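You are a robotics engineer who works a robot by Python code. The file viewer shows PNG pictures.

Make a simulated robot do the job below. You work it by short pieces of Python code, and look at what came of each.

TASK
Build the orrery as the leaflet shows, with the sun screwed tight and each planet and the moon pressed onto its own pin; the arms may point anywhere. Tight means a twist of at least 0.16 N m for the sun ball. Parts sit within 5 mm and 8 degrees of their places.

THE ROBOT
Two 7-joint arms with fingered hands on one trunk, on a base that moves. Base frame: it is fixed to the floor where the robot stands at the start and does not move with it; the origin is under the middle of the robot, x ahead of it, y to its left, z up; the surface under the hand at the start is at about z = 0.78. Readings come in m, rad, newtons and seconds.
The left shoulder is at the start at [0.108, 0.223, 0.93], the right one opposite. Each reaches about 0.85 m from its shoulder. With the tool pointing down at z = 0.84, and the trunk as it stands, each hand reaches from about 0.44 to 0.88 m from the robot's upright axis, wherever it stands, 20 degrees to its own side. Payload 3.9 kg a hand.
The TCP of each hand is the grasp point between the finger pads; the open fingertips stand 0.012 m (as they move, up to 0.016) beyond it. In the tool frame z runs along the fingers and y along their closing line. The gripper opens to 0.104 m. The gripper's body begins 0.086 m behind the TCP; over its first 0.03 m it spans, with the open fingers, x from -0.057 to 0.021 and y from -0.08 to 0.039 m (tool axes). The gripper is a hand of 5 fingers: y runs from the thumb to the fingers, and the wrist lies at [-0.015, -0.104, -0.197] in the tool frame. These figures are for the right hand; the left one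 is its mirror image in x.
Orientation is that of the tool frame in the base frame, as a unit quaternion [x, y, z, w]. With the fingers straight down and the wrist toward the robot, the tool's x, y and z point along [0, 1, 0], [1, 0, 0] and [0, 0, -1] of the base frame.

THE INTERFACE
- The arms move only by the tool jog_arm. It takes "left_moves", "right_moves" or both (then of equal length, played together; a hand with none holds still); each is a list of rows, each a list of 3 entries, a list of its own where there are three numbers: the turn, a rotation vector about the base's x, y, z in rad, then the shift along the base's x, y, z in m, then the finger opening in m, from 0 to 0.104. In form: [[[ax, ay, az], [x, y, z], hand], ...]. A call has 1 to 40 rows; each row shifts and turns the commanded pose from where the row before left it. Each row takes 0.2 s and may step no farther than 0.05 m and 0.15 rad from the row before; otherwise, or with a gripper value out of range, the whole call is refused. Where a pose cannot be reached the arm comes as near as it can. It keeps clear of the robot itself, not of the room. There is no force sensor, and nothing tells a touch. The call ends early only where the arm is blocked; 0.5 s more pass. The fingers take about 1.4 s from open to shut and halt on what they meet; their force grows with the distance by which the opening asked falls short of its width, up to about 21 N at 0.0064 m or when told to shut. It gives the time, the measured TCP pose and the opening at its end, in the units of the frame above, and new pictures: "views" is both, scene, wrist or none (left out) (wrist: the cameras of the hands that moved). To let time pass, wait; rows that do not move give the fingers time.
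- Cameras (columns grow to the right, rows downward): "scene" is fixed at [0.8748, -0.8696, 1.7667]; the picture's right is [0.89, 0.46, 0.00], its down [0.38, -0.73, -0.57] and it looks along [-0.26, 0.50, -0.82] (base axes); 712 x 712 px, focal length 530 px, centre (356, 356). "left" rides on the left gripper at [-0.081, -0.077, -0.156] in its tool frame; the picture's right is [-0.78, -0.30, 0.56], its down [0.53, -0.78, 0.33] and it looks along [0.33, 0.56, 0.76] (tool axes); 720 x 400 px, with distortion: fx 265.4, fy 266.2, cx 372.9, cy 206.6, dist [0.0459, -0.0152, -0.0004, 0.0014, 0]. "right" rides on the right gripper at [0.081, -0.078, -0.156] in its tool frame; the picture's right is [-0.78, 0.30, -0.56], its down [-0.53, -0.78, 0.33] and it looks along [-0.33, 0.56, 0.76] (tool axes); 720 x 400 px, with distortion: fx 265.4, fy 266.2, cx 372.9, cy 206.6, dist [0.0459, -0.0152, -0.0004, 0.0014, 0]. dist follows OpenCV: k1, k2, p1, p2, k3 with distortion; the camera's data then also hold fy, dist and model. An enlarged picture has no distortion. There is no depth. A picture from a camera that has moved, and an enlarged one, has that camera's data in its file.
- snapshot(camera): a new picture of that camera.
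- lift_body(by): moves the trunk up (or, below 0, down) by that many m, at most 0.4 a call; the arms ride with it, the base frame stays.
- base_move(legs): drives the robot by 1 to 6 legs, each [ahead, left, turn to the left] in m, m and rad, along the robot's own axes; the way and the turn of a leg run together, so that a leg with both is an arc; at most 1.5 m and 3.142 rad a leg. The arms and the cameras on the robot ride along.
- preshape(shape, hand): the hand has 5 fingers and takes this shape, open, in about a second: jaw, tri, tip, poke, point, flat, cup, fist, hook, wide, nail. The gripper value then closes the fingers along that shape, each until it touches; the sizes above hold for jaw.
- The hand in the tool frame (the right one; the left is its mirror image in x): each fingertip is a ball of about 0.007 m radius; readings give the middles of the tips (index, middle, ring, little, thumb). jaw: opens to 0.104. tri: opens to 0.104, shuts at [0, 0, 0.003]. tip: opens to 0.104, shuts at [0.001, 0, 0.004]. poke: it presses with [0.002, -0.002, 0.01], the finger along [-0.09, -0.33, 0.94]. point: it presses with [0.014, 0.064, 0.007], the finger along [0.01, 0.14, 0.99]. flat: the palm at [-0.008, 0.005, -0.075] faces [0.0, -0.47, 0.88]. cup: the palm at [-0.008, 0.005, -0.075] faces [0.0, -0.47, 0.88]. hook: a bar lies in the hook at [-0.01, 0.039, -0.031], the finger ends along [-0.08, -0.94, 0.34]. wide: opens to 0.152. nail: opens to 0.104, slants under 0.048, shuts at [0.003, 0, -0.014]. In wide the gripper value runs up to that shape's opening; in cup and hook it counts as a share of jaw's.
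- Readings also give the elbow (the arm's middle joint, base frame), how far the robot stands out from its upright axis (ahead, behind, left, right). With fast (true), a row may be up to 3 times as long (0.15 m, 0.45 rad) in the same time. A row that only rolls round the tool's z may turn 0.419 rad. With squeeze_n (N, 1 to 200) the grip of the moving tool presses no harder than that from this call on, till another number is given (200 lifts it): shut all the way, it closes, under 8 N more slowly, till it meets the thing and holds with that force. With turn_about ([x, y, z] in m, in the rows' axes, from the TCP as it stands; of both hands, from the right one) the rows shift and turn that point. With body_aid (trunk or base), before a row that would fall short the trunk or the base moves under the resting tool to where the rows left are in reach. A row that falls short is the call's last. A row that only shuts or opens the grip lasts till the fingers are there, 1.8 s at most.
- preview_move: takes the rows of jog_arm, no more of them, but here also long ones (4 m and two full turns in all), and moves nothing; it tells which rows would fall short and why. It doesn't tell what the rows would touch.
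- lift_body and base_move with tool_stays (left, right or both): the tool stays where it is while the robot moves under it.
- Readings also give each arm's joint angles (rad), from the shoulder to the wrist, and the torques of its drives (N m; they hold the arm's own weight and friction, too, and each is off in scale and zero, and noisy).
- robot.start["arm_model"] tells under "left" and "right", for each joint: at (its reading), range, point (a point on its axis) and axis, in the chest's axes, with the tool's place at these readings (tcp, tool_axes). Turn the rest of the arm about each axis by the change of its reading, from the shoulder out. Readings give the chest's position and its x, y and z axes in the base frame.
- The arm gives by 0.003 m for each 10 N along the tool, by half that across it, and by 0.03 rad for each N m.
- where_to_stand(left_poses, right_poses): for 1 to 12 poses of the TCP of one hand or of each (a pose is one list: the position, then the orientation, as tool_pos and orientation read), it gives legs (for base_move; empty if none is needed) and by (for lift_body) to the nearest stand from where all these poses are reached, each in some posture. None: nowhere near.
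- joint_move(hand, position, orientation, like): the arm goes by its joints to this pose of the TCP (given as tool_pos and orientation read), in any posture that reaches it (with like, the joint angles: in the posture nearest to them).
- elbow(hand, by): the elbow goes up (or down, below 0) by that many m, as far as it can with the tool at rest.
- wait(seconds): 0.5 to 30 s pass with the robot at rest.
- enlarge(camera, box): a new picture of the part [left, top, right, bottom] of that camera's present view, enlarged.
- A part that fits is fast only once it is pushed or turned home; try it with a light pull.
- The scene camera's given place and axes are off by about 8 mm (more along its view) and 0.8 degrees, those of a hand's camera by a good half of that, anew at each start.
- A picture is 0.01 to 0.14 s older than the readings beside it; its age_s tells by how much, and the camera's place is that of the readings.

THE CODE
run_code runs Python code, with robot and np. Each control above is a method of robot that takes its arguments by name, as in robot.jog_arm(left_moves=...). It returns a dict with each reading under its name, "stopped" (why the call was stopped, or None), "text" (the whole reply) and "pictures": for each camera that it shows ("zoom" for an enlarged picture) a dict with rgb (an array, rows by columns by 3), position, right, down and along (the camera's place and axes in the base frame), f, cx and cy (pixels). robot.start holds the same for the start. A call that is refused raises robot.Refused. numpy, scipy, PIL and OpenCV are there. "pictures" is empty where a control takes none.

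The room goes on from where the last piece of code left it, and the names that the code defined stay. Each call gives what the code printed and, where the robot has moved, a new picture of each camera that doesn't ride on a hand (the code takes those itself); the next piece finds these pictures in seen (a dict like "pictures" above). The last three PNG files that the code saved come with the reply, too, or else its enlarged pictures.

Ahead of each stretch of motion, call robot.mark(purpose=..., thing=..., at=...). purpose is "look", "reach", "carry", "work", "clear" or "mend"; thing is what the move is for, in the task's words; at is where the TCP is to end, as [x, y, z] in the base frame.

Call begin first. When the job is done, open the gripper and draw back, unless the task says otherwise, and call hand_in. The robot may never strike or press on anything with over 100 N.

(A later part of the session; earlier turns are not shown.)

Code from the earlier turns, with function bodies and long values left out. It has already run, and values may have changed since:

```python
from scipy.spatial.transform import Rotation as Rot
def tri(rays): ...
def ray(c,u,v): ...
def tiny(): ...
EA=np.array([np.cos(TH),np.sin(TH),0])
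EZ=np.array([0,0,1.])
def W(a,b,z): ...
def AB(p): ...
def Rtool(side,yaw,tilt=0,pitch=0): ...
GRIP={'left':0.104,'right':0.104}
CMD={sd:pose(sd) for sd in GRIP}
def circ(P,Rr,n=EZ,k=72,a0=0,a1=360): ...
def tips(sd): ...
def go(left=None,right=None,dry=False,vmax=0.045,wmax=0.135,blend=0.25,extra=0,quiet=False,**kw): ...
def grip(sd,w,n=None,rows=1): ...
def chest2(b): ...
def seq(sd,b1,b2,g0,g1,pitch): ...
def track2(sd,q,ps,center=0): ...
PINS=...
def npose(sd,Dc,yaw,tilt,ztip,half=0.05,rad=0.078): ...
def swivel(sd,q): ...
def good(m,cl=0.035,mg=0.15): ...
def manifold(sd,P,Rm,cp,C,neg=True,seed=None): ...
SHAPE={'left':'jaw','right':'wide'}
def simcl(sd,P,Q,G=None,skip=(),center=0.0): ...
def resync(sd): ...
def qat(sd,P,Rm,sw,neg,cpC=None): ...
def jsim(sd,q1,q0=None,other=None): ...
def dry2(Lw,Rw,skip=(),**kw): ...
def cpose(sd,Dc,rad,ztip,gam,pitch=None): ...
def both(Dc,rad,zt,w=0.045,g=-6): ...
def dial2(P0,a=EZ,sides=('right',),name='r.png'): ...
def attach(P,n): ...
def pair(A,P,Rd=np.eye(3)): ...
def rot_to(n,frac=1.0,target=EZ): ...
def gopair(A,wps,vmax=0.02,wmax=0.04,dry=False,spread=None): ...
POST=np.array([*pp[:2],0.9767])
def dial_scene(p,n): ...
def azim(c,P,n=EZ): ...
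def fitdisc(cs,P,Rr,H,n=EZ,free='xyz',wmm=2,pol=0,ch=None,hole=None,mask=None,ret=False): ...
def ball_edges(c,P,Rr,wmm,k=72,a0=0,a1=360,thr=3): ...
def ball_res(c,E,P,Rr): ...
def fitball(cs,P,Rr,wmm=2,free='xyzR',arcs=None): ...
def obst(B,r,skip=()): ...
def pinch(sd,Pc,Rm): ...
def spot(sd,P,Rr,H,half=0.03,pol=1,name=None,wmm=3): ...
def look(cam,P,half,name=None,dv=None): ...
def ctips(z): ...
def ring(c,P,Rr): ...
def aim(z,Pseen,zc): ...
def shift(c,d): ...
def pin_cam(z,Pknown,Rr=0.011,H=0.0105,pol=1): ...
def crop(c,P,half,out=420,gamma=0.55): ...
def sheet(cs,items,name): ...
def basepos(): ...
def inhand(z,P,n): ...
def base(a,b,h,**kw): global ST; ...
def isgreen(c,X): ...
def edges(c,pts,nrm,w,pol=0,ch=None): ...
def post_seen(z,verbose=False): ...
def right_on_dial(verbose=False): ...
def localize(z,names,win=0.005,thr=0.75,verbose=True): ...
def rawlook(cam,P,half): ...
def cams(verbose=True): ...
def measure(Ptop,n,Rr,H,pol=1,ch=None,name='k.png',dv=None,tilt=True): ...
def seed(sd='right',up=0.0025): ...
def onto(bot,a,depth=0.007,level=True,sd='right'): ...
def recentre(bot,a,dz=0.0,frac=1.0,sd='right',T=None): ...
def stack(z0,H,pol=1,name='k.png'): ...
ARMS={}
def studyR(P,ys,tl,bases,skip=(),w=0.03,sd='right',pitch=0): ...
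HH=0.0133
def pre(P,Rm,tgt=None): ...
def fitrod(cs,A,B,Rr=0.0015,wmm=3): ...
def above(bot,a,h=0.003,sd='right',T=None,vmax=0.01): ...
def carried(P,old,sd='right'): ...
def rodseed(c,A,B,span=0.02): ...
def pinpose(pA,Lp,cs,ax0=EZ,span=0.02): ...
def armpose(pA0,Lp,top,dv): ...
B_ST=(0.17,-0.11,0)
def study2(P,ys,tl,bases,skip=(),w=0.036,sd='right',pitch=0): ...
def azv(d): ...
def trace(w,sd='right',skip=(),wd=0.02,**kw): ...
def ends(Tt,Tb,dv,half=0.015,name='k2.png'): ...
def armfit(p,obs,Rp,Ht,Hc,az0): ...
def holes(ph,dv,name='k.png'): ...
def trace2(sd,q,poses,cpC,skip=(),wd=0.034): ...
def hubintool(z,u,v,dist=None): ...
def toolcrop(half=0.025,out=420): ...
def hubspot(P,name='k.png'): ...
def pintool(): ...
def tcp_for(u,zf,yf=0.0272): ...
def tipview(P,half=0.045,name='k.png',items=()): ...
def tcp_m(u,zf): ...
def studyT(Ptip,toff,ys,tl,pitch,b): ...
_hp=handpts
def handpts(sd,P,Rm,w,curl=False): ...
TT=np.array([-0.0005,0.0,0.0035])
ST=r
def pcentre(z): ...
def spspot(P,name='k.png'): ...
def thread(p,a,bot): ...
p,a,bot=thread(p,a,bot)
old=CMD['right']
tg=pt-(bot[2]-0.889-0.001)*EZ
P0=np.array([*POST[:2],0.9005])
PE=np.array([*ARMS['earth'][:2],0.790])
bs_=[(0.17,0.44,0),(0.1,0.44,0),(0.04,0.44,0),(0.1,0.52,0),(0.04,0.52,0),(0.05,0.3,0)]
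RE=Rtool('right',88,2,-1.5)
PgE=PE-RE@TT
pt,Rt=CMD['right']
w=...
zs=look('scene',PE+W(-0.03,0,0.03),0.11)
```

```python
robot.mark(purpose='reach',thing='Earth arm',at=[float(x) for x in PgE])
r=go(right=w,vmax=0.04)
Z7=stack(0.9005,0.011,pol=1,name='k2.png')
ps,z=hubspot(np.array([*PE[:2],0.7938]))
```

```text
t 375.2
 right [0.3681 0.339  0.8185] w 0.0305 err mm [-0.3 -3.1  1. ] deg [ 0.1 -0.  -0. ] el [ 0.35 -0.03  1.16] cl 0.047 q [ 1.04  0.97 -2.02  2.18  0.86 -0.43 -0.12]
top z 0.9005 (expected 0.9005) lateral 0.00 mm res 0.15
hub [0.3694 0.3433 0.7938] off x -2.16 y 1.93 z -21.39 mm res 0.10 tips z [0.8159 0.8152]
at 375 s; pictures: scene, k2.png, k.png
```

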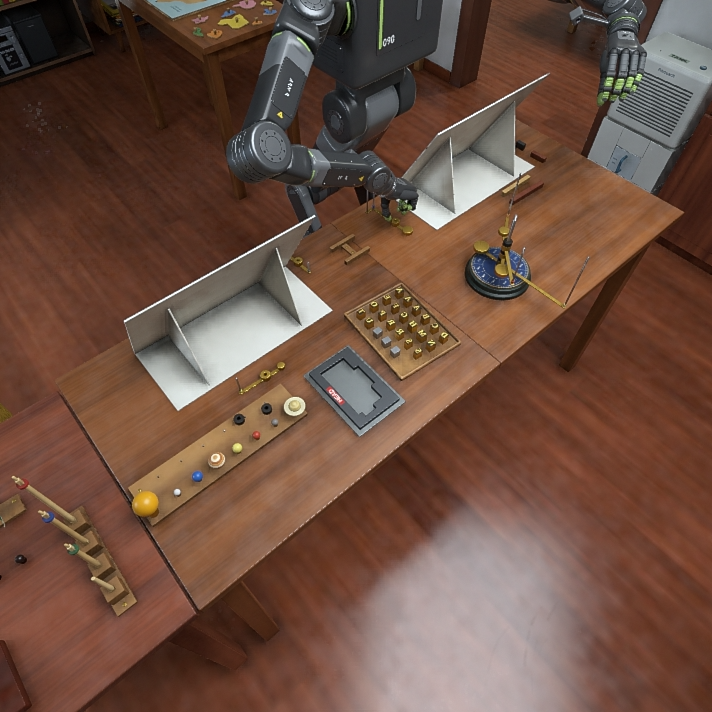

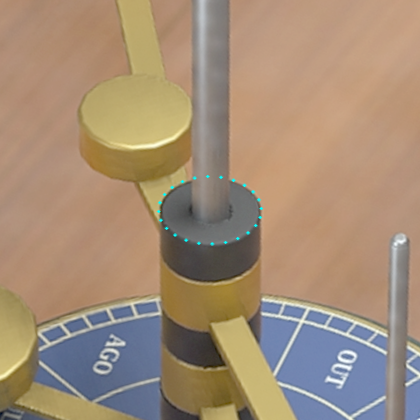

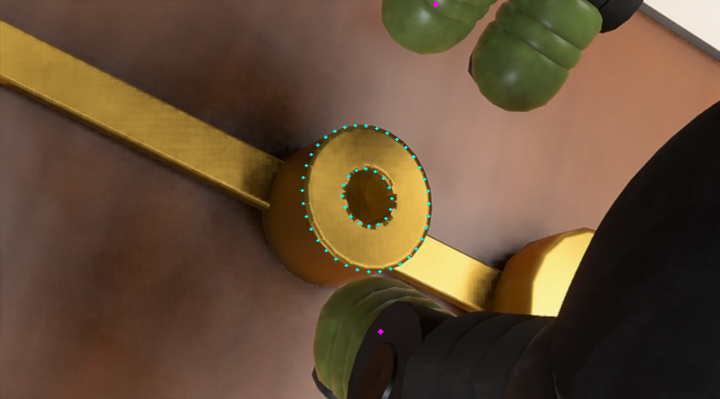

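```python
tg=aim(z,ps,0.7893); pt,Rt=CMD['right']; d=tg-pt; tg=pt+d*[0.8,0.8,1]; print(AB(d))
r=go(right=[(tg+0.011*EZ,Rt,0.031),(tg,Rt,0.031)],vmax=0.008,blend=0)
ps,z=hubspot(ps); print(ctips(z)[[0,1,4],2],tips('right')[[0,1,4],2])
zs=look('scene',PE,0.04); cS=crop(zs,PE,0.035); sheet([cS],[circ(np.array([*PE[:2],0.7938]),0.011,k=24)]+list(tips('right')[[0,1,4]]),'k2.png')
```

```text
[ 0.0022  0.0019 -0.0252]
t 376.3
 right [0.3701 0.3408 0.7933] w 0.0299 err mm [-0.  -2.   0.8] deg [ 0.1 -0.1  0.1] el [ 0.36 -0.03  1.15] cl 0.052 q [ 1.01  0.94 -2.02  2.12  0.84 -0.4  -0.12]
hub [0.3693 0.3426 0.7938] off x -0.57 y 0.01 z 3.54 mm res 0.11 tips z [0.7909 0.7902]
[0.7909 0.7906 0.7902] [0.7903 0.7901 0.7896]
at 376 s; pictures: scene, k.png, k2.png
```

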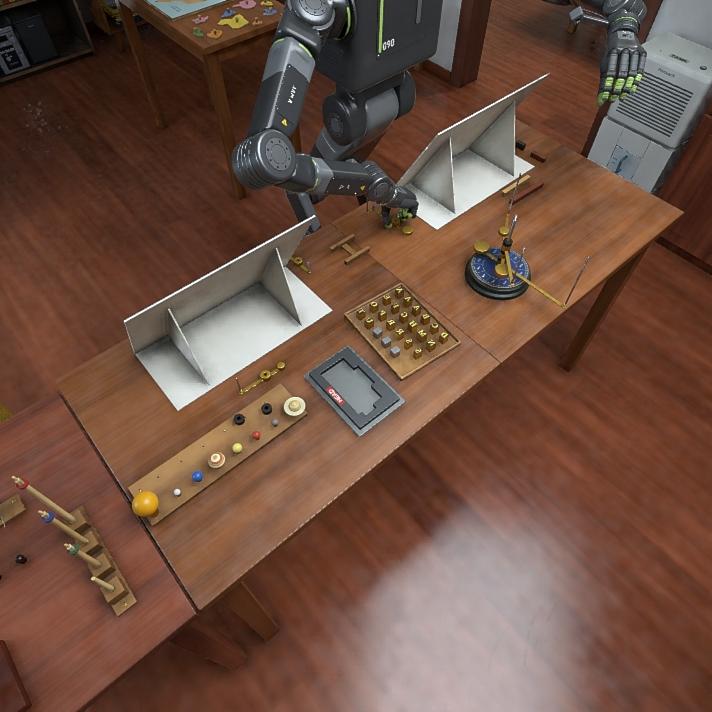

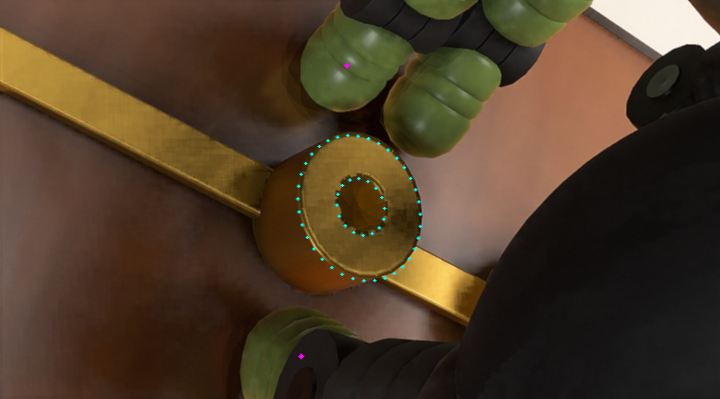

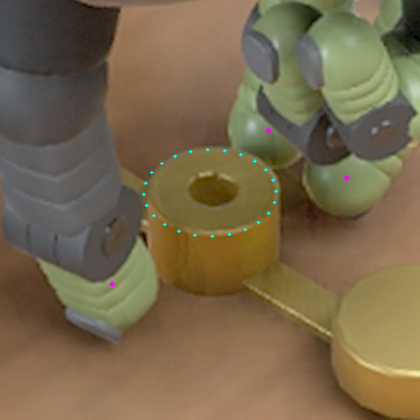

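```python
grip('right',0.0,12)
T_=np.array(ST['right_fingertips'])[[0,1,4]]; sep=np.linalg.norm(T_[:2].mean(0)-T_[2]); print(T_, 'sep',sep)
ps2,z=hubspot(ps,'k0.png'); ca=toolcrop(0.03)
offE=z['tool'][1].T@(ps2-z['tool'][0]); print(offE)
if sep<0.0305:
    robot.mark(purpose='carry',thing='Earth arm',at=[float(x) for x in POST+0.02*EZ])
    old=CMD['right']; pt,Rt=old
    r=go(right=[(pt+0.016*EZ,Rt)],vmax=0.003,blend=0); cb=toolcrop(0.03)
    sheet([ca,cb],[],'k.png')
    pm=ps2+0.086*azv(181)+0.045*EZ; sheet([crop(look('scene',pm,0.1),pm,0.08)],[pm+np.array([-0.04,0,0.04])[:,None]*EZ],'k2.png')
    pt,Rt=CMD['right']; Rs_=Rot.from_rotvec(EZ*np.radians(42-88)).as_matrix()@Rt
    for k in ('earth','moon','ehub','ecw'): PINS.pop(k,None)
    tg=POST+0.046*EZ-Rs_@offE
    w=[(pt+W(0.02,-0.012,0.025),Rt),(W(0.48,0.29,0.89),Rtool('right',84,2,-1.5)),(W(0.57,0.31,0.99),Rtool('right',68,2,-1.5)),(tg+W(-0.035,-0.035,0.004),Rtool('right',50,2,-1.5)),(tg,Rs_)]
    trace(w,skip=('stand',),vmax=0.04)
```

```text
t 377.8
 right [0.3705 0.34   0.7936] w 0.0108 err mm [ 0.4 -2.8  1.1] deg [ 0.1 -0.   0.1] el [ 0.35 -0.03  1.14] cl 0.052 q [ 1.01  0.94 -2.02  2.12  0.84 -0.4  -0.12]
[[ 0.0098  0.0111  0.0051]
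 [-0.0094  0.0128  0.0041]
 [ 0.     -0.016   0.003 ]] sep 0.02799647299214671
hub [0.3696 0.341  0.7938] off x -1.28 y -0.97 z 3.81 mm res 0.09 tips z [0.7892 0.7903]
[-0.0008 -0.0006 -0.0002]
t 379.5
 right [0.3701 0.3399 0.808 ] w 0.0111 err mm [ 0.  -2.9 -0.5] deg [ 0.1 -0.   0.1] el [ 0.36 -0.03  1.15] cl 0.049 q [ 1.04  0.96 -2.01  2.17  0.86 -0.43 -0.12]
[0.384 0.334 0.827] True [ 1.15  0.98 -2.06  2.18  0.99 -0.42 -0.2 ] [ 0.36 -0.03  1.17] 0.057@26 0.043 leaf
[0.412 0.318 0.85 ] True [ 1.32  1.01 -2.14  2.17  1.25 -0.39 -0.37] [ 0.36 -0.04  1.21] 0.066@13 0.065 leaf
[0.446 0.299 0.868] True [ 1.46  1.03 -2.2   2.11  1.57 -0.39 -0.62] [ 0.36 -0.04  1.23] 0.068@14 0.092 leaf
[0.477 0.29  0.887] True [ 1.51  1.04 -2.16  2.06  1.76 -0.45 -0.75] [ 0.36 -0.05  1.24] 0.073@14 0.109 leaf
[0.503 0.293 0.915] True [ 1.58  1.03 -2.13  2.05  1.78 -0.49 -0.65] [ 0.37 -0.04  1.26] 0.093@14 0.115 leaf
[0.529 0.297 0.948] True [ 1.66  1.02 -2.11  2.04  1.78 -0.52 -0.52] [ 0.37 -0.04  1.27] 0.118@14 0.124 post
[0.555 0.305 0.978] True [ 1.74  0.98 -2.09  2.01  1.79 -0.55 -0.39] [ 0.38 -0.03  1.29] 0.145@14 0.112 post
[0.584 0.317 1.   ] True [ 1.79  0.92 -2.09  1.97  1.74 -0.55 -0.21] [ 0.39 -0.02  1.3 ] 0.162@27 0.094 post
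[0.613 0.34  1.018] True [ 1.85  0.81 -2.1   1.92  1.65 -0.53  0.06] [0.41 0.   1.32] 0.161@27 0.069 post
[0.642 0.367 1.027] True [ 1.88  0.69 -2.12  1.85  1.53 -0.51  0.34] [0.44 0.03 1.33] 0.163@27 0.048 post
[0.665 0.389 1.025] True [ 1.87  0.59 -2.12  1.78  1.44 -0.52  0.53] [0.45 0.06 1.34] 0.168@27 0.039 post
[0.677 0.402 1.023] True [ 1.86  0.53 -2.12  1.73  1.39 -0.53  0.63] [0.46 0.08 1.34] 0.172@27 0.037 post
at 380 s; pictures: scene, k0.png, k.png, k2.png
```

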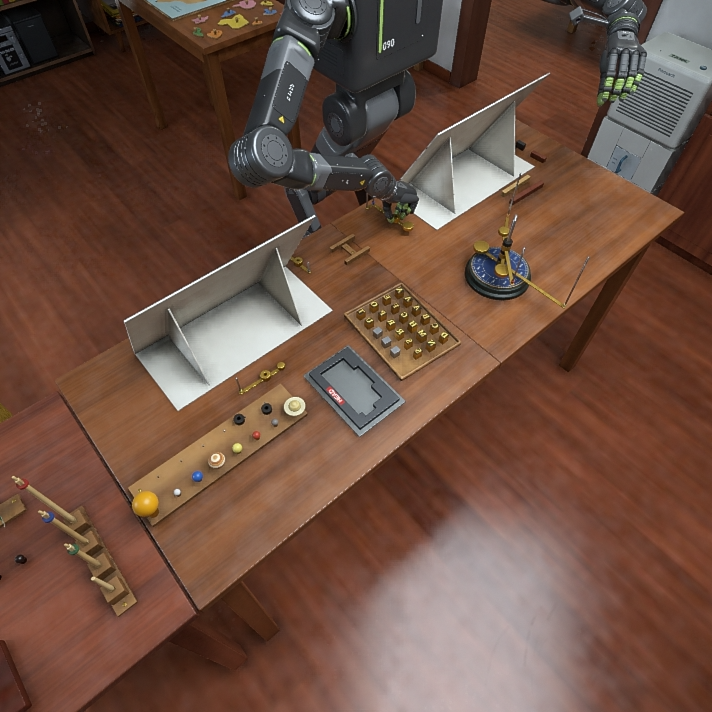

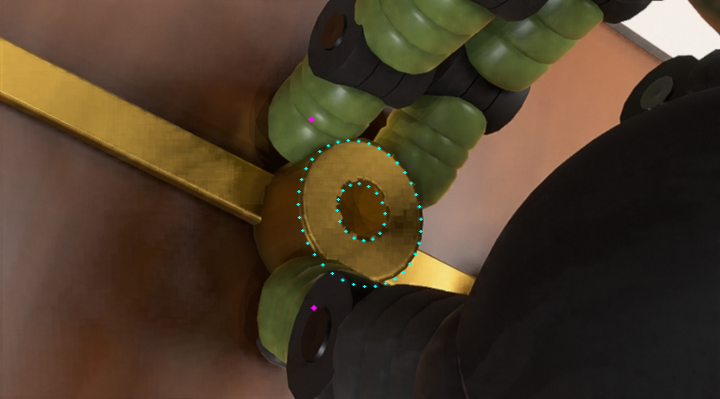

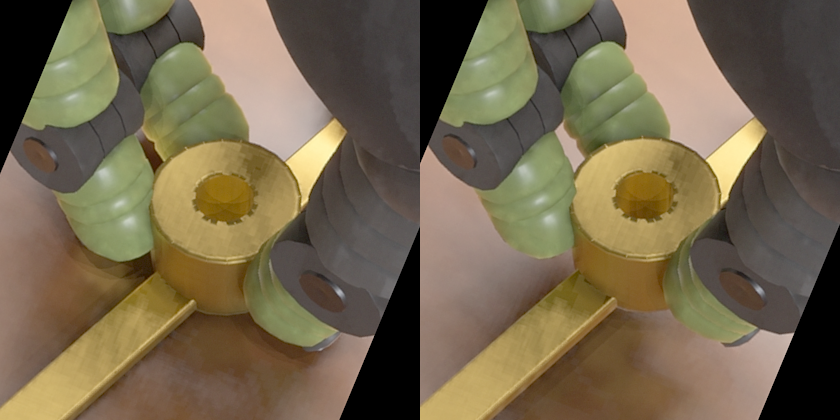

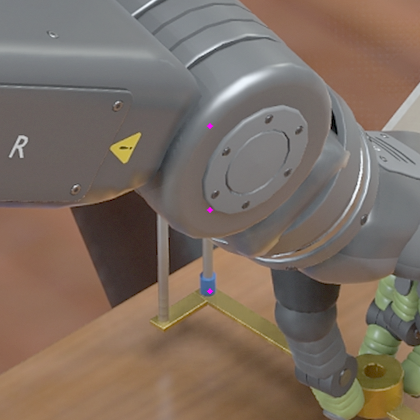

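```python
r=go(right=w,vmax=0.036,wmax=0.1)
top=CMD['right'][0]+CMD['right'][1]@offE; print(AB(top-POST))
dv=cams(); c1,c2=holes(top,dv)
Tt=top+0.0863*azv(135)+0.0715*EZ; Tb=top+0.0863*azv(135)-0.0037*EZ
cs,cc=ends(Tt,Tb,dv,half=0.02)
```

```text
t 383.4
 right [0.6773 0.4008 1.0231] w 0.0092 err mm [ 0.1 -1.4  0.5] deg [0.3 0.1 0. ] el [0.46 0.06 1.32] cl 0.174 q [ 1.78  0.58 -1.99  1.74  1.34 -0.62  0.61]
[ 0.     -0.0003  0.0461]
  right: 7 marks res 0.01 mm dv [-0.1  0.4  0.3  0.1 -0.3 -0.5]
  left: 6 marks res 0.02 mm dv [-0.  -0.1  0.1  0.1 -0.4 -0.1]
at 383 s; pictures: scene, k.png, k2.png
```

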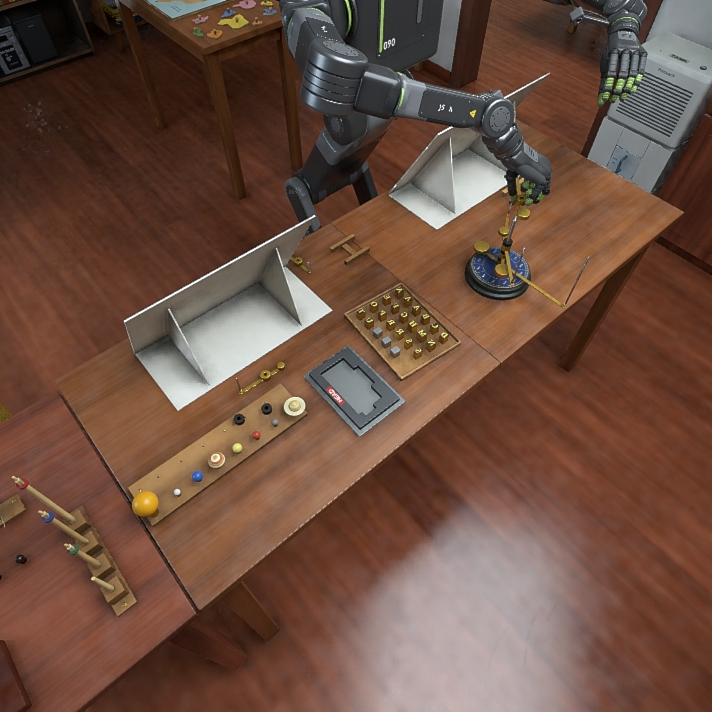

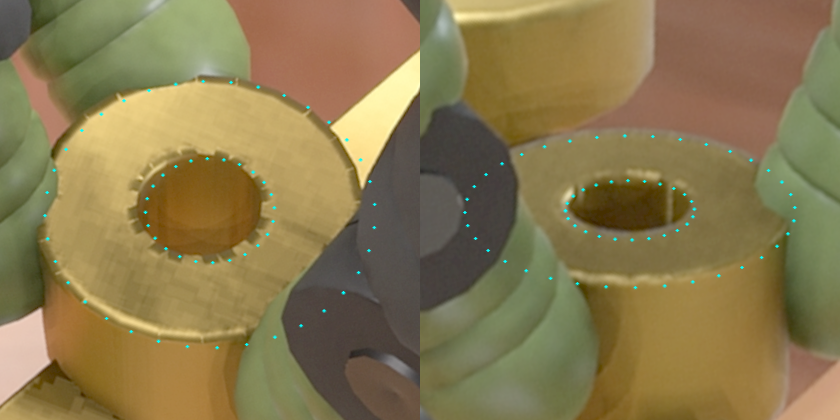

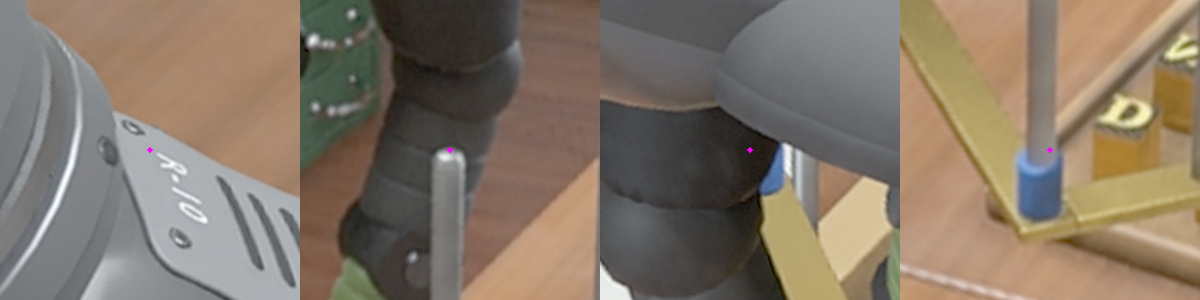

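```python
ph,e=tri([ray(c1,200,205),ray(c2,207,203)]); print(AB(ph),np.array(e)*1000)
Tt,Tb,ax=armfit(ph,[('t',cc[1],149,156),('c',cc[3],140,158)],0.0863,0.0712,-0.0037,135)
bot=ph-0.0138*ax; print(AB(bot-POST)*1000)
old=CMD['right']; above(bot,ax,0.003)
dv=cams(); ph=carried(ph,old); Tt,Tb=carried(Tt,old),carried(Tb,old)
c1,c2=holes(ph,dv); cs,cc=ends(Tt,Tb,dv)
```

```text
[0.6772 0.4015 1.0236] [0.0188 0.0188]
  axis [-0.0183 -0.0013  0.9998] az 134.2 res 0.35
[ 0.0973  0.3121 33.1411]
t 384.5
 right [0.6782 0.4002 0.9936] w 0.0092 err mm [ 0.8 -1.4  1. ] deg [0.1 0.  0. ] el [0.47 0.07 1.3 ] cl 0.157 q [ 1.72  0.57 -2.    1.71  1.3  -0.59  0.61]
  right: 6 marks res 0.01 mm dv [-0.7 -0.   0.1 -0.2  0.6 -0.4]
  left: 6 marks res 0.02 mm dv [-0.  -0.   0.1  0.1 -0.4 -0. ]
at 385 s; pictures: scene, k.png, k2.png
```

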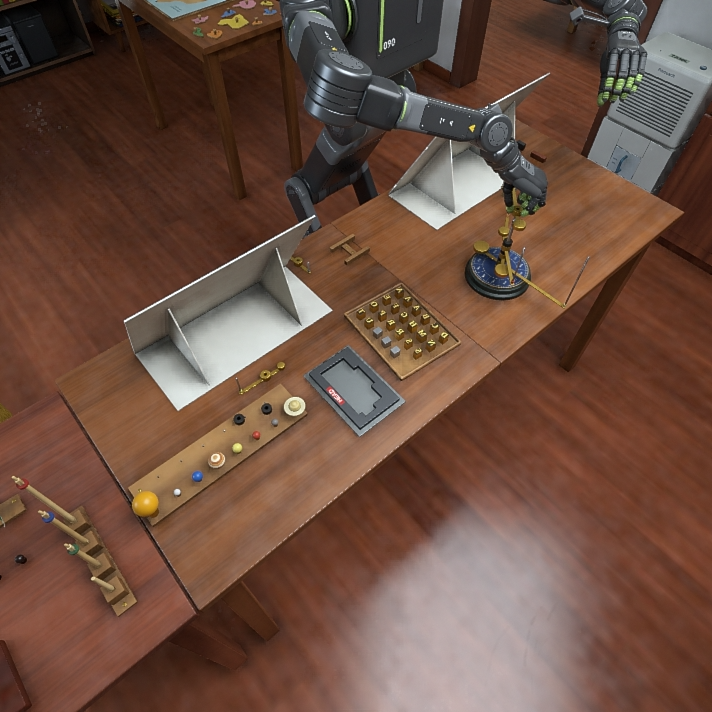

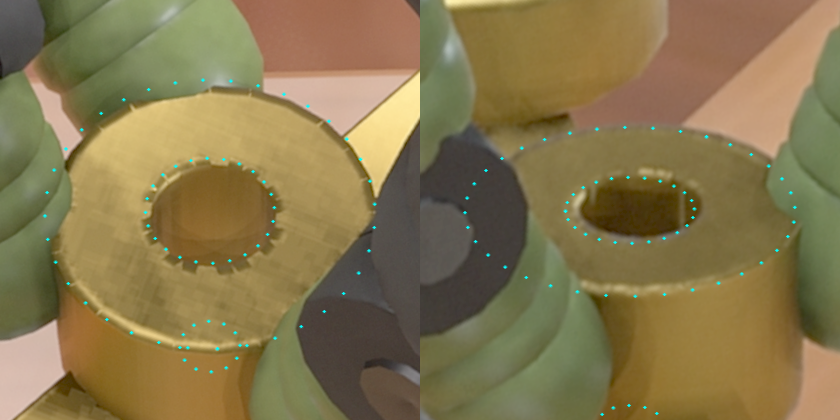

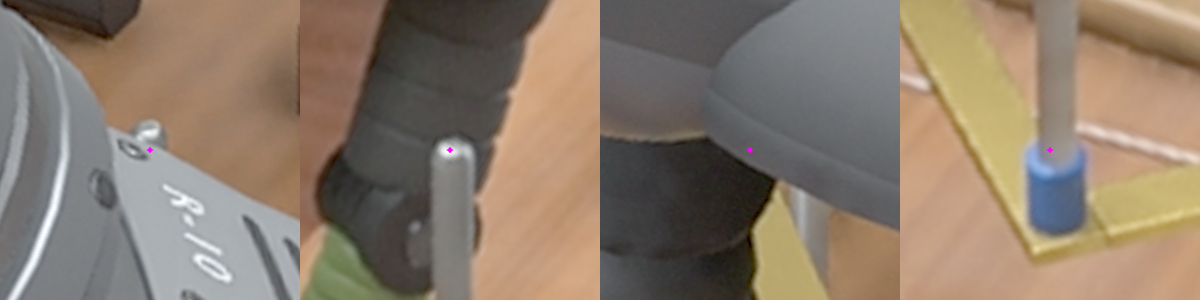

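```python
ph,e=tri([ray(c1,214,214),ray(c2,220,206)]); print(AB(ph),np.array(e)*1000)
T1,e=tri([ray(cc[0],149,131),ray(cc[1],154,149)]); print(AB(T1-ph),np.array(e)*1000)
Tt,Tb,ax=armfit(ph,[('t',cc[0],149,131),('t',cc[1],154,149),('c',cc[3],156,152)],0.0863,0.0715,-0.0037,135)
bot=ph-0.0138*ax; print(AB(bot-POST)*1000)
if np.linalg.norm((bot-POST)[:2])<0.002:
    old=CMD['right']; h=bot[2]-POST[2]; b2_=bot+0.25*(POST-bot)*[1,1,0]
    go(right=[recentre(b2_,ax,dz=-0.001,frac=0.5),recentre(b2_,ax,dz=-(h+0.009),frac=0.5)],vmax=0.004,blend=0)
    dv=cams(); ph=carried(ph,old); Tt,Tb=carried(Tt,old),carried(Tb,old)
    c1,c2=holes(ph,dv); cs,cc=ends(Tt,Tb,dv)
```

```text
[0.6767 0.4009 0.9938] [0.0191 0.0191]
[-0.0605  0.0637  0.0719] [0.1158 0.1158]
  axis [0.0033 0.0063 1.    ] az 134.1 res 1.28
[-0.6769 -0.3596  3.321 ]
t 385.6
 right [0.678  0.3995 0.9809] w 0.0092 err mm [ 0.1 -2.3  0.7] deg [0.1 0.  0. ] el [0.47 0.06 1.29] cl 0.149 q [ 1.69  0.56 -2.01  1.7   1.27 -0.58  0.62]
  right: 6 marks res 0.02 mm dv [-0.3 -0.5 -0.2 -0.7  0.4 -1. ]
  left: 6 marks res 0.02 mm dv [ 0.  -0.   0.1  0.1 -0.4 -0. ]
at 386 s; pictures: scene, k.png, k2.png
```

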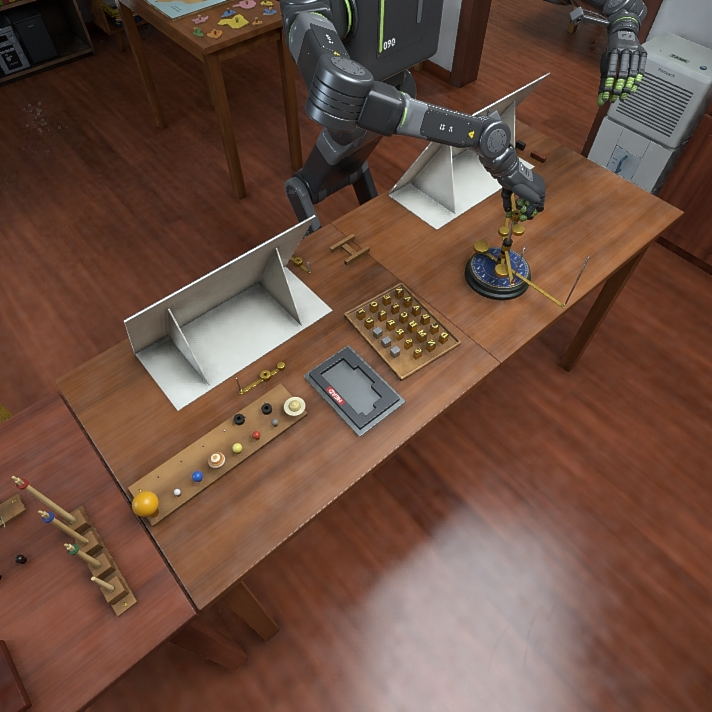

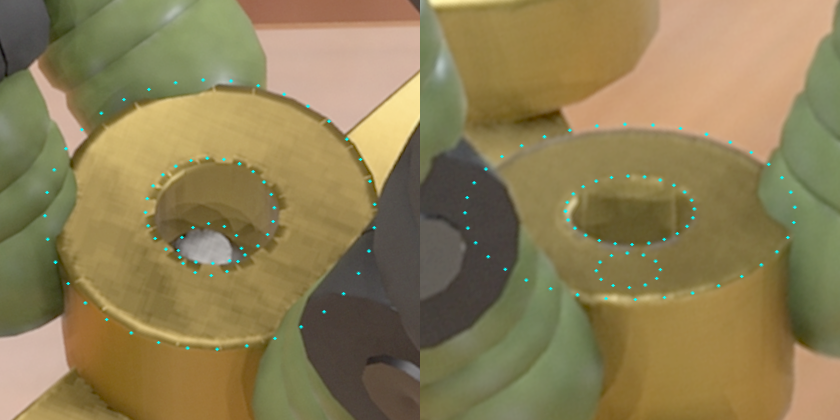

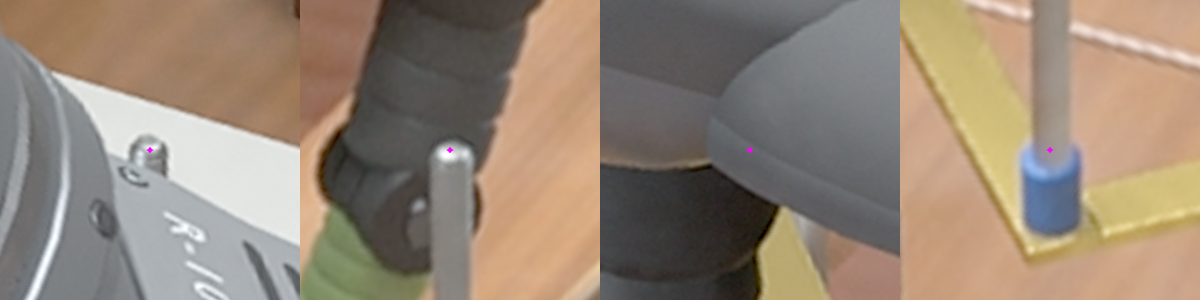

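```python
ph,e=tri([ray(c1,217,213),ray(c2,211,211)]); print(AB(ph),np.array(e)*1000)
bot=ph-0.0138*EZ; print(AB(bot-POST)*1000)
old=CMD['right']; b2_=bot+0.2*(POST-bot)*[1,1,0]
go(right=[recentre(b2_,EZ,dz=-0.0015),recentre(b2_,EZ,dz=-0.018)],vmax=0.004,blend=0)
dv=cams(); ph=carried(ph,old); Tt,Tb=carried(Tt,old),carried(Tb,old)
c1,c2=holes(ph,dv); cs,cc=ends(Tt,Tb,dv)
```

```text
[0.6773 0.4007 0.981 ] [0.0612 0.0612]
[-0.0191 -0.5058 -9.4764]
t 387.2
 right [0.6777 0.4003 0.9621] w 0.0094 err mm [-0.2 -1.9 -0.1] deg [0.1 0.  0. ] el [0.47 0.07 1.28] cl 0.137 q [ 1.68  0.55 -2.04  1.69  1.24 -0.55  0.66]
  right: 4 marks res 0.01 mm dv [-0.2 -0.5  0.3 -0.9 -0.2 -0.9]
  left: 6 marks res 0.02 mm dv [-0.  -0.   0.1  0.1 -0.5 -0.1]
at 387 s; pictures: scene, k.png, k2.png
```

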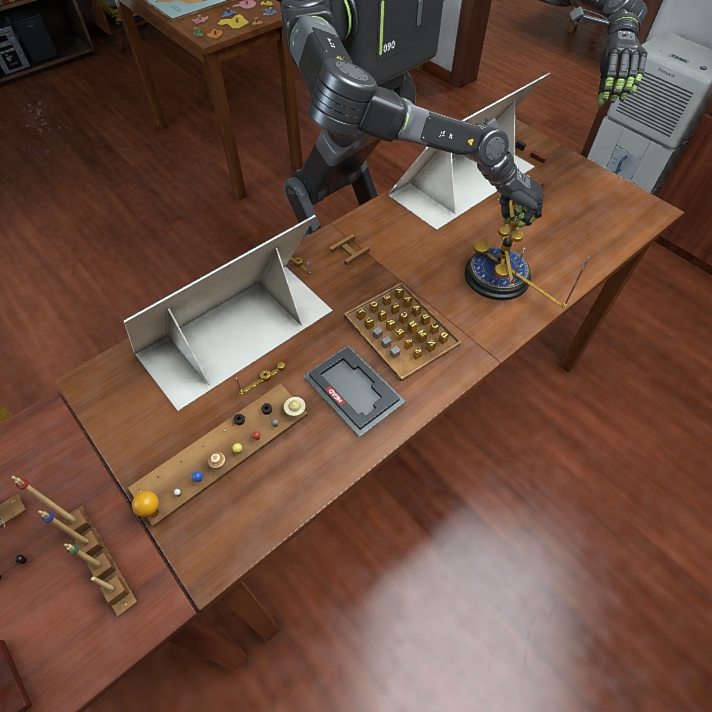

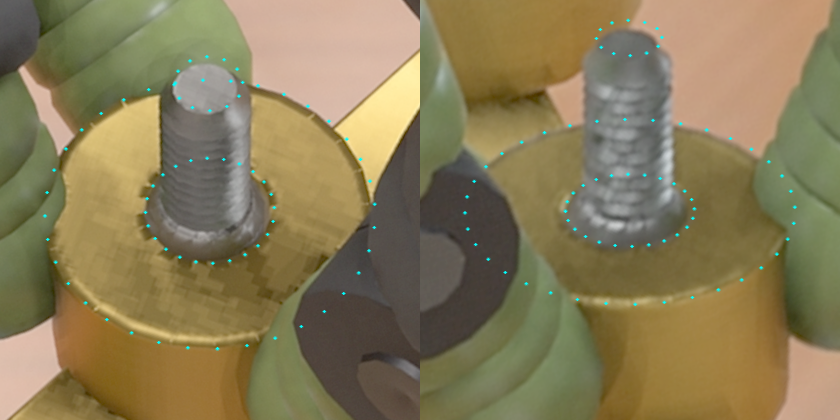

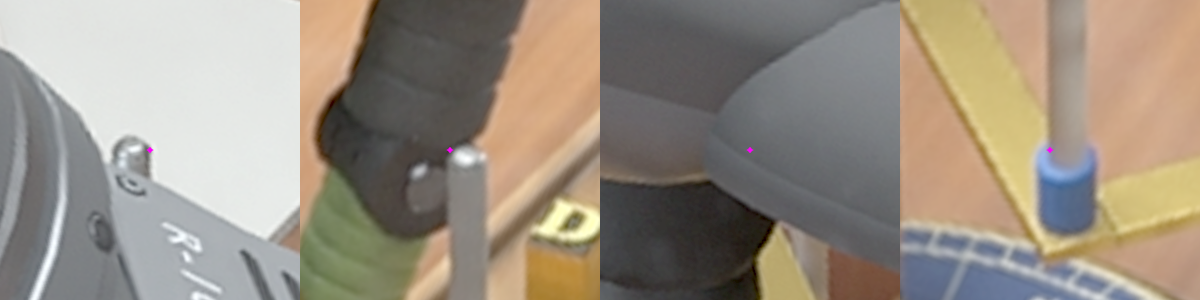

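```python
import inspect
pt,Rt=CMD['right']; dz=ph[2]-0.0138-Z7-0.0005; print(dz)
def slide(fr,ang,dz):
    Rz=Rot.from_rotvec(EZ*np.radians(ang*fr)).as_matrix(); c=np.array([POST[0],POST[1],0])
    return (c+Rz@(pt-c)-dz*fr*EZ,Rz@Rt)
w=[slide(f,25,dz) for f in (0.25,0.5,0.75,1.0)]
trace(w,skip=('post','stand'),wd=0.028,vmax=0.013)
```

```text
0.04825089755683759
[0.678 0.402 0.955] True [ 1.67  0.54 -2.06  1.65  1.35 -0.5   0.5 ] [0.47 0.08 1.28] 0.135@27 0.059 Mpin
[0.678 0.402 0.943] True [ 1.65  0.53 -2.06  1.59  1.54 -0.46  0.22] [0.48 0.08 1.27] 0.133@27 0.053 Mcw
[0.678 0.402 0.931] True [ 1.59  0.53 -2.02  1.53  1.72 -0.47 -0.08] [0.48 0.08 1.26] 0.133@27 0.042 Mcw
[0.677 0.402 0.919] True [ 1.52  0.53 -1.95  1.46  1.85 -0.53 -0.35] [0.48 0.08 1.23] 0.137@27 0.031 Mcw
[0.677 0.402 0.914] True [ 1.48  0.52 -1.91  1.43  1.89 -0.57 -0.46] [0.48 0.08 1.23] 0.136@8 0.026 Mcw
at 387 s; pictures: none, as the robot has not moved
```

```python
robot.mark(purpose='carry',thing='Earth arm',at=w[-1][0].tolist())
old=CMD['right']; go(right=w,vmax=0.013,blend=0)
ph2=carried(ph,old); Tt2=carried(Tt,old); Tb2=carried(Tb,old); print(ph2,Tt2)
dv=cams(False)
zs=look('scene',ph2,0.12); zl=look('left',ph2,0.05,dv=dv[1]); zr=look('right',ph2,0.04,dv=dv[0])
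sheet([crop(zs,ph2+0.02*EZ,0.11),crop(zl,ph2,0.045),crop(zr,ph2,0.04)],[circ(ph2,0.011,k=24),Tt2,Tb2],'k.png'); tiny()
```

```text
t 388.7
 right [0.6778 0.4017 0.9143] w 0.0095 err mm [ 0.3 -0.6  0.3] deg [0.2 0.2 0.1] el [0.47 0.08 1.23] cl 0.133 q [ 1.45  0.53 -1.88  1.43  1.86 -0.58 -0.45]
[0.7783 0.1181 0.9148] [0.7152 0.1779 0.9866]
at 389 s; pictures: scene, k.png, t.png
```

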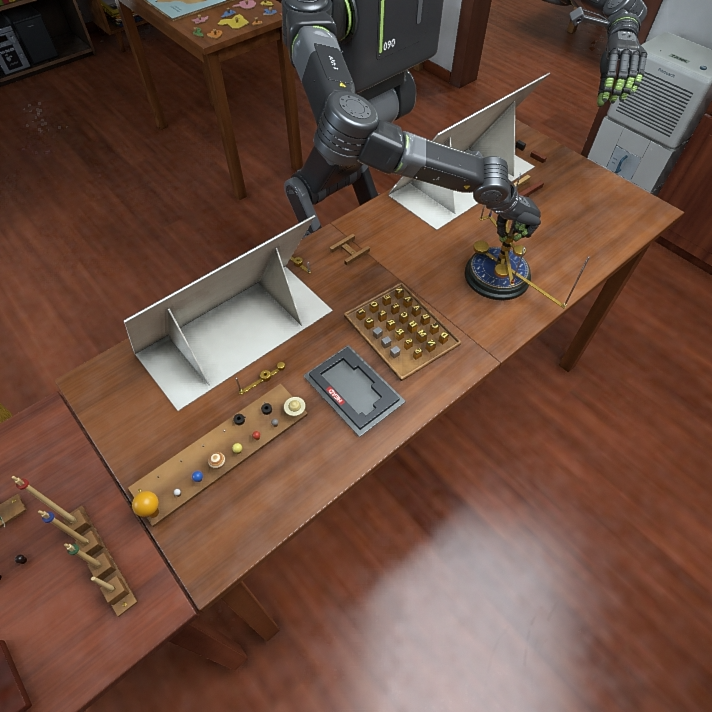

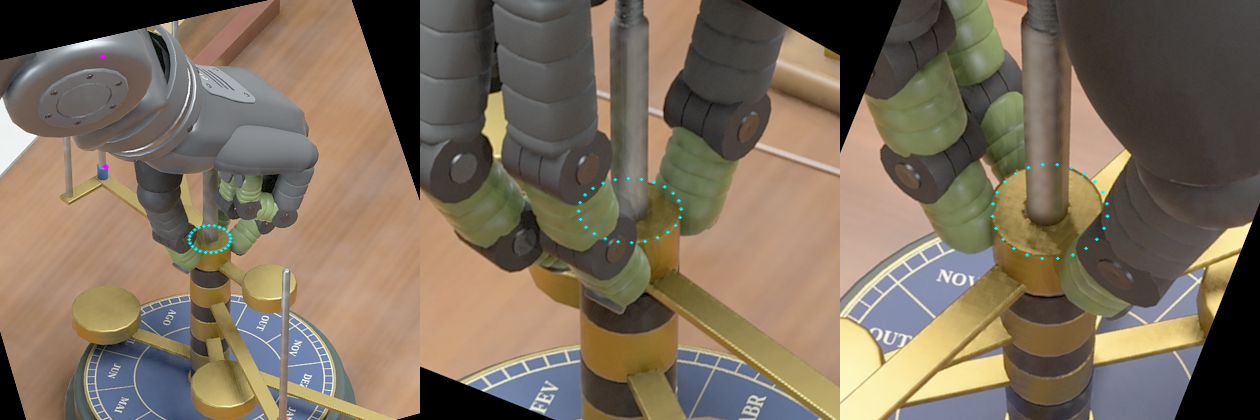

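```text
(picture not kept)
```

```python
P,Rm=CMD['right']; Pu=np.array([P[0],P[1],1.012])
robot.mark(purpose='clear',thing='Earth arm',at=Pu.tolist())
grip('right',0.032)
go(right=[(P+0.03*EZ,Rm,0.034),(Pu,Rm,0.036)],vmax=0.03,blend=0)
Z8=stack(Z7+0.0136,HH,pol=0); tiny()
```

```text
t 390.0
 right [0.6774 0.4017 0.9145] w 0.0332 err mm [ 0.  -0.6  0.5] deg [0.3 0.2 0.1] el [0.47 0.08 1.22] cl 0.133 q [ 1.45  0.53 -1.88  1.43  1.86 -0.58 -0.45]
t 391.2
 right [0.679  0.4013 1.0136] w 0.0351 err mm [ 1.6 -1.1  1.6] deg [0.3 0.2 0.1] el [0.47 0.06 1.28] cl 0.184 q [ 1.65  0.57 -1.85  1.53  1.92 -0.71 -0.36]
top z 0.9138 (expected 0.9141) lateral 0.27 mm res 0.16
at 391 s; pictures: scene, k.png, t.png
```

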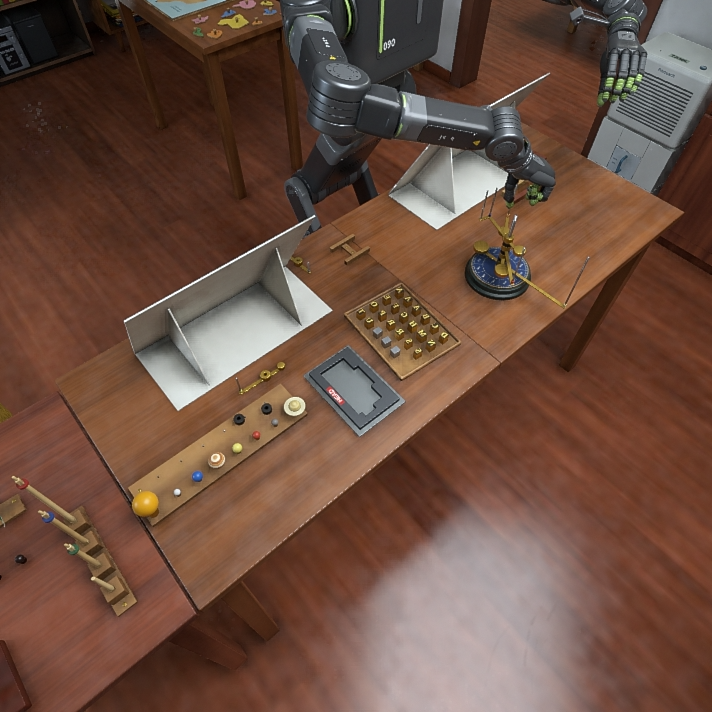

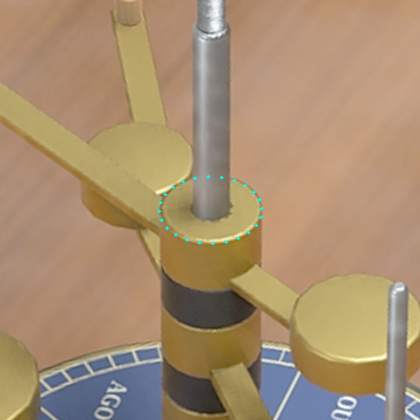

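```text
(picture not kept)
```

```python
P0=np.array([POST[0],POST[1],0.78])
PINS['Epin']=(P0+0.087*azv(159),0.987,0.003); PINS['Opin']=(P0+0.092*azv(175),0.987,0.003); PINS['Ecw']=(P0+0.04*azv(-21),0.913,0.0135)
del PINS['Mcw']; PINS['Mcw']=(P0+0.049*azv(135),0.889,0.0135)
S2=PINS['sp2'][0].copy(); S2[2]=0.7986
print(AB(S2))
SHAPE['right']='tip'
for tl in (10,20):
    study2(S2,(20,30,40,50,120,130,140),tl,[B_ST],skip=('sp2',),w=0.034)
SHAPE['right']='tri'
for tl in (3,10):
    study2(S2,(20,30,40,50,120,130,140,150,160),tl,[B_ST],skip=('sp2',),w=0.034,pitch=-1.5)
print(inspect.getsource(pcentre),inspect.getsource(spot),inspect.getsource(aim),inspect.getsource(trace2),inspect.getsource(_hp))
```

```text
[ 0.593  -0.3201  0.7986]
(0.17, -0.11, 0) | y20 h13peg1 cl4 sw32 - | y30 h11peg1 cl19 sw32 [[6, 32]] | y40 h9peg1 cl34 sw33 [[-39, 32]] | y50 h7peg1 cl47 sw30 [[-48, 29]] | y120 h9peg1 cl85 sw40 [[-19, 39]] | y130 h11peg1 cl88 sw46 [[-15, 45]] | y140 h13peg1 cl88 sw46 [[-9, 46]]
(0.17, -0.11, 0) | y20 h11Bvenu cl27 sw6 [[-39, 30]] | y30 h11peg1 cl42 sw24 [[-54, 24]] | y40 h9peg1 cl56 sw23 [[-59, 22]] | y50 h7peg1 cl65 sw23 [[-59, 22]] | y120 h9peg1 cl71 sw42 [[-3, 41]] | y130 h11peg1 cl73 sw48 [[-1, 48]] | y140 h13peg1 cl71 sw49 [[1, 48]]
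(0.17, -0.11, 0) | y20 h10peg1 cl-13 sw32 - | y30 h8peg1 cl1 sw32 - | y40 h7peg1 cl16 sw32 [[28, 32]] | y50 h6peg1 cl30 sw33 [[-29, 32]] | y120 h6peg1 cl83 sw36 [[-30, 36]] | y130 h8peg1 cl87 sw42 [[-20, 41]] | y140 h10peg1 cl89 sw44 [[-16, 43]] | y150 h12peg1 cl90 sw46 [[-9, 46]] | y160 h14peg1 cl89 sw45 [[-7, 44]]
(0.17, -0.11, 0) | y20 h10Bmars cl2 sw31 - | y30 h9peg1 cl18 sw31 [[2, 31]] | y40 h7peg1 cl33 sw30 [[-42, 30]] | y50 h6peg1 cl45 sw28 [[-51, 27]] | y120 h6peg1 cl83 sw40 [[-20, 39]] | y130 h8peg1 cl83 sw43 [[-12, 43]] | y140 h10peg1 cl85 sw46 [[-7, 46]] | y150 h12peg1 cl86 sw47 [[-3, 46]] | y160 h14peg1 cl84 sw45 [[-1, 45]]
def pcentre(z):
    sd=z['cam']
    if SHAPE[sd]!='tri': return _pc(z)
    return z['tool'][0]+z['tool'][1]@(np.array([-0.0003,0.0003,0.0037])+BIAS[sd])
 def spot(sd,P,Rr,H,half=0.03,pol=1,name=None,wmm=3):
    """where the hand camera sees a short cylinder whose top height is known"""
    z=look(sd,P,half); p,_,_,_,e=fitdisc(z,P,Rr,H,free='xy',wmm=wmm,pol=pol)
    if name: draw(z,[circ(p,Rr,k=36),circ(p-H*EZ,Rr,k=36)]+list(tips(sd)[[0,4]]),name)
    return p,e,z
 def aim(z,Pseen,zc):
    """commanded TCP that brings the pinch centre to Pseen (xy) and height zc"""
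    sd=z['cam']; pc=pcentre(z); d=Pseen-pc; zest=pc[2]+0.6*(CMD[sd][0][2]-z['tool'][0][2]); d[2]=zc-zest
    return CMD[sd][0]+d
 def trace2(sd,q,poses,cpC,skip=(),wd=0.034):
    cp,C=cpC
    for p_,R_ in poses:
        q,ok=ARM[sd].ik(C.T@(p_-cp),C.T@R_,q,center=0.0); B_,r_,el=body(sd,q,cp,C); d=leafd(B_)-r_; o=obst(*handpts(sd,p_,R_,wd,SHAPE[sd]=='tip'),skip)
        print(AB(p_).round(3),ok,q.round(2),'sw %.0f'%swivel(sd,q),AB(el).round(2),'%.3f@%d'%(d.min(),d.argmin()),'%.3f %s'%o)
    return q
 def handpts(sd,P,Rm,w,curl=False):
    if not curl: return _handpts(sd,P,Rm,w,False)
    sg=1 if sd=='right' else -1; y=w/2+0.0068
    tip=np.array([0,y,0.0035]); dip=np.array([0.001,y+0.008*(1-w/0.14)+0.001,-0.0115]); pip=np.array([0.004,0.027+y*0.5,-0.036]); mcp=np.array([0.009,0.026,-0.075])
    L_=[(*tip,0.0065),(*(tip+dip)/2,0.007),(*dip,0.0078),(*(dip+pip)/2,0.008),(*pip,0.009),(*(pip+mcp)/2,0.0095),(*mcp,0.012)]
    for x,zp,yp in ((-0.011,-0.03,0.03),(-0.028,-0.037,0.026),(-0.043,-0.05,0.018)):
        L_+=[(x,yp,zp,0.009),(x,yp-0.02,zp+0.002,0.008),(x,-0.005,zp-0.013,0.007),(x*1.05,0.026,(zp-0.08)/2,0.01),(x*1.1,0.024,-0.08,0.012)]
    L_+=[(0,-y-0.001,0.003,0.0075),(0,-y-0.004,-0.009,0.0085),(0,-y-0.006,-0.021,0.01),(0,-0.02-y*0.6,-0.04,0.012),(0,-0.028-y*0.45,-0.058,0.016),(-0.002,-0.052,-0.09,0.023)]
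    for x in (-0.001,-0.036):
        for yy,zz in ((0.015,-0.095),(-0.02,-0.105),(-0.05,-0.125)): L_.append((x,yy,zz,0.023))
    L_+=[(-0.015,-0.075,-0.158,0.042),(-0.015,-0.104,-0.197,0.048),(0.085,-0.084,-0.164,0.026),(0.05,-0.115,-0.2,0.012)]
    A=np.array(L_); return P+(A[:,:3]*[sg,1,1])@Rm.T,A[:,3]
at 391 s; pictures: none, as the robot has not moved
```

```python
SHAPE['right']='tip'
Rg=Rtool('right',30,20); Pg=pinch('right',S2,Rg)
Pup=Pg+0.03*EA; Pup[2]=1.02
Pp,Rp=pre(Pup,Rg,B_ST); print(AB(Pp))
trace([(Pp,Rp)],wd=0.034)
q=qat(Pp,Rp) if False else None
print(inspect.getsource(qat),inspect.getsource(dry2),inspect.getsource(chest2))
```

```text
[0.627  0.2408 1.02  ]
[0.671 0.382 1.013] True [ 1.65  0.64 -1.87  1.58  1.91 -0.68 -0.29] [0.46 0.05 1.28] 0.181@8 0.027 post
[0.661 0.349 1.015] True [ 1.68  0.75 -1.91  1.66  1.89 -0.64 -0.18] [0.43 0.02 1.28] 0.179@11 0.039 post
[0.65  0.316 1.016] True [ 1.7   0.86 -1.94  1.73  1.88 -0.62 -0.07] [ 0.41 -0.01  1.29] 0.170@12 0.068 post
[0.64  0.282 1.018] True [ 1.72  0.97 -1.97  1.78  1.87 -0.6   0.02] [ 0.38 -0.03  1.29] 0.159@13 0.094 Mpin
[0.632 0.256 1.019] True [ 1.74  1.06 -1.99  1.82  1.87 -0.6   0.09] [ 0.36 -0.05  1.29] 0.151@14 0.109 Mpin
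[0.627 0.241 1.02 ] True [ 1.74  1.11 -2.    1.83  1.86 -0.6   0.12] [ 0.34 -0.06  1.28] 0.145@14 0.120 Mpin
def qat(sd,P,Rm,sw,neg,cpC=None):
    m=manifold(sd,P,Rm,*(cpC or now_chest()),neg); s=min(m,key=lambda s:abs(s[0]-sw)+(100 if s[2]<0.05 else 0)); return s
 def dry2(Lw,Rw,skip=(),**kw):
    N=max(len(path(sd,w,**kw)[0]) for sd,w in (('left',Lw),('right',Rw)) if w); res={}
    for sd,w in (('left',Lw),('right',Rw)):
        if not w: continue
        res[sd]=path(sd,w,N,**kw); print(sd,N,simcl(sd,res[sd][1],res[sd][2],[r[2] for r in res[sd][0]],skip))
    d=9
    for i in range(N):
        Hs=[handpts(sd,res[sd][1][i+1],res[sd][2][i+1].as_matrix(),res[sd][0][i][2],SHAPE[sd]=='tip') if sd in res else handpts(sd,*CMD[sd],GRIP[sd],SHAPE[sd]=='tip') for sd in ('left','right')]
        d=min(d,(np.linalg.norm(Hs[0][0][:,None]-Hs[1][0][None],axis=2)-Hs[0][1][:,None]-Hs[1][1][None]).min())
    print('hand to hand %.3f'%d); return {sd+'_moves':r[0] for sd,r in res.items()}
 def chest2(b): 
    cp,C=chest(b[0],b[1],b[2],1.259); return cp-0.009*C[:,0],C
at 391 s; pictures: none, as the robot has not moved
```

```python
robot.mark(purpose='reach',thing='spacer',at=Pg.tolist())
ST=robot.preshape(shape='tip',hand='right'); SHAPE['right']='tip'; GRIP['right']=0.104
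print(ST['text'][:300])
go(right=[(Pp,Rp,0.05)],blend=0)
base(*B_ST)
Pa=Pg+0.035*EZ
trace([(Pg+0.03*EA+0.11*EZ,Rg),(Pa,Rg)],skip=('sp2',),wd=0.036)
```

```text
clock: 392.1
left_tool_pos: [0.86, 0.3526, 1.1442]
left_orientation: [0.94, 0.11, 0.036, 0.322]
left_width: 0.0453
left_shape: jaw
left_fingertips: [[-0.0052, 0.0301, 0.0033], [0.0116, 0.0286, 0.0045], [0.0277, 0.0299, 0.0003], [0.0423, 0.0322, -0.0121], [0.0, -0.0301, 0.0028]]
left_joint angles: [0
t 394.5
 right [0.6258 0.2403 1.0195] w 0.0495 err mm [-1.2 -0.5 -0.5] deg [-0.1  0.   0. ] el [ 0.35 -0.06  1.28] cl 0.144 q [ 1.7   1.12 -1.95  1.84  1.82 -0.61  0.16]
t 398.4 None base [ 0.1776 -0.1052] h 0.6 [('left', [0.664, 0.095, 1.146]), ('right', [0.628, -0.313, 1.019])]
[ 0.629 -0.316  0.991] True [ 1.63  1.1  -1.97  1.81  1.82 -0.55  0.1 ] [ 0.35 -0.61  1.27] 0.131@21 0.133 leaf
[ 0.627 -0.32   0.944] True [ 1.53  1.08 -1.99  1.76  1.82 -0.45  0.04] [ 0.36 -0.61  1.25] 0.098@27 0.101 leaf
[ 0.621 -0.322  0.899] True [ 1.43  1.04 -2.    1.7   1.84 -0.36 -0.03] [ 0.37 -0.6   1.24] 0.068@27 0.071 leaf
[ 0.604 -0.322  0.856] True [ 1.33  1.02 -2.01  1.67  1.83 -0.26 -0.07] [ 0.37 -0.6   1.22] 0.043@27 0.040 Bmars
[ 0.594 -0.321  0.837] True [ 1.29  1.02 -2.03  1.67  1.82 -0.21 -0.08] [ 0.37 -0.6   1.21] 0.036@27 0.032 Bmars
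at 398 s; pictures: scene
```

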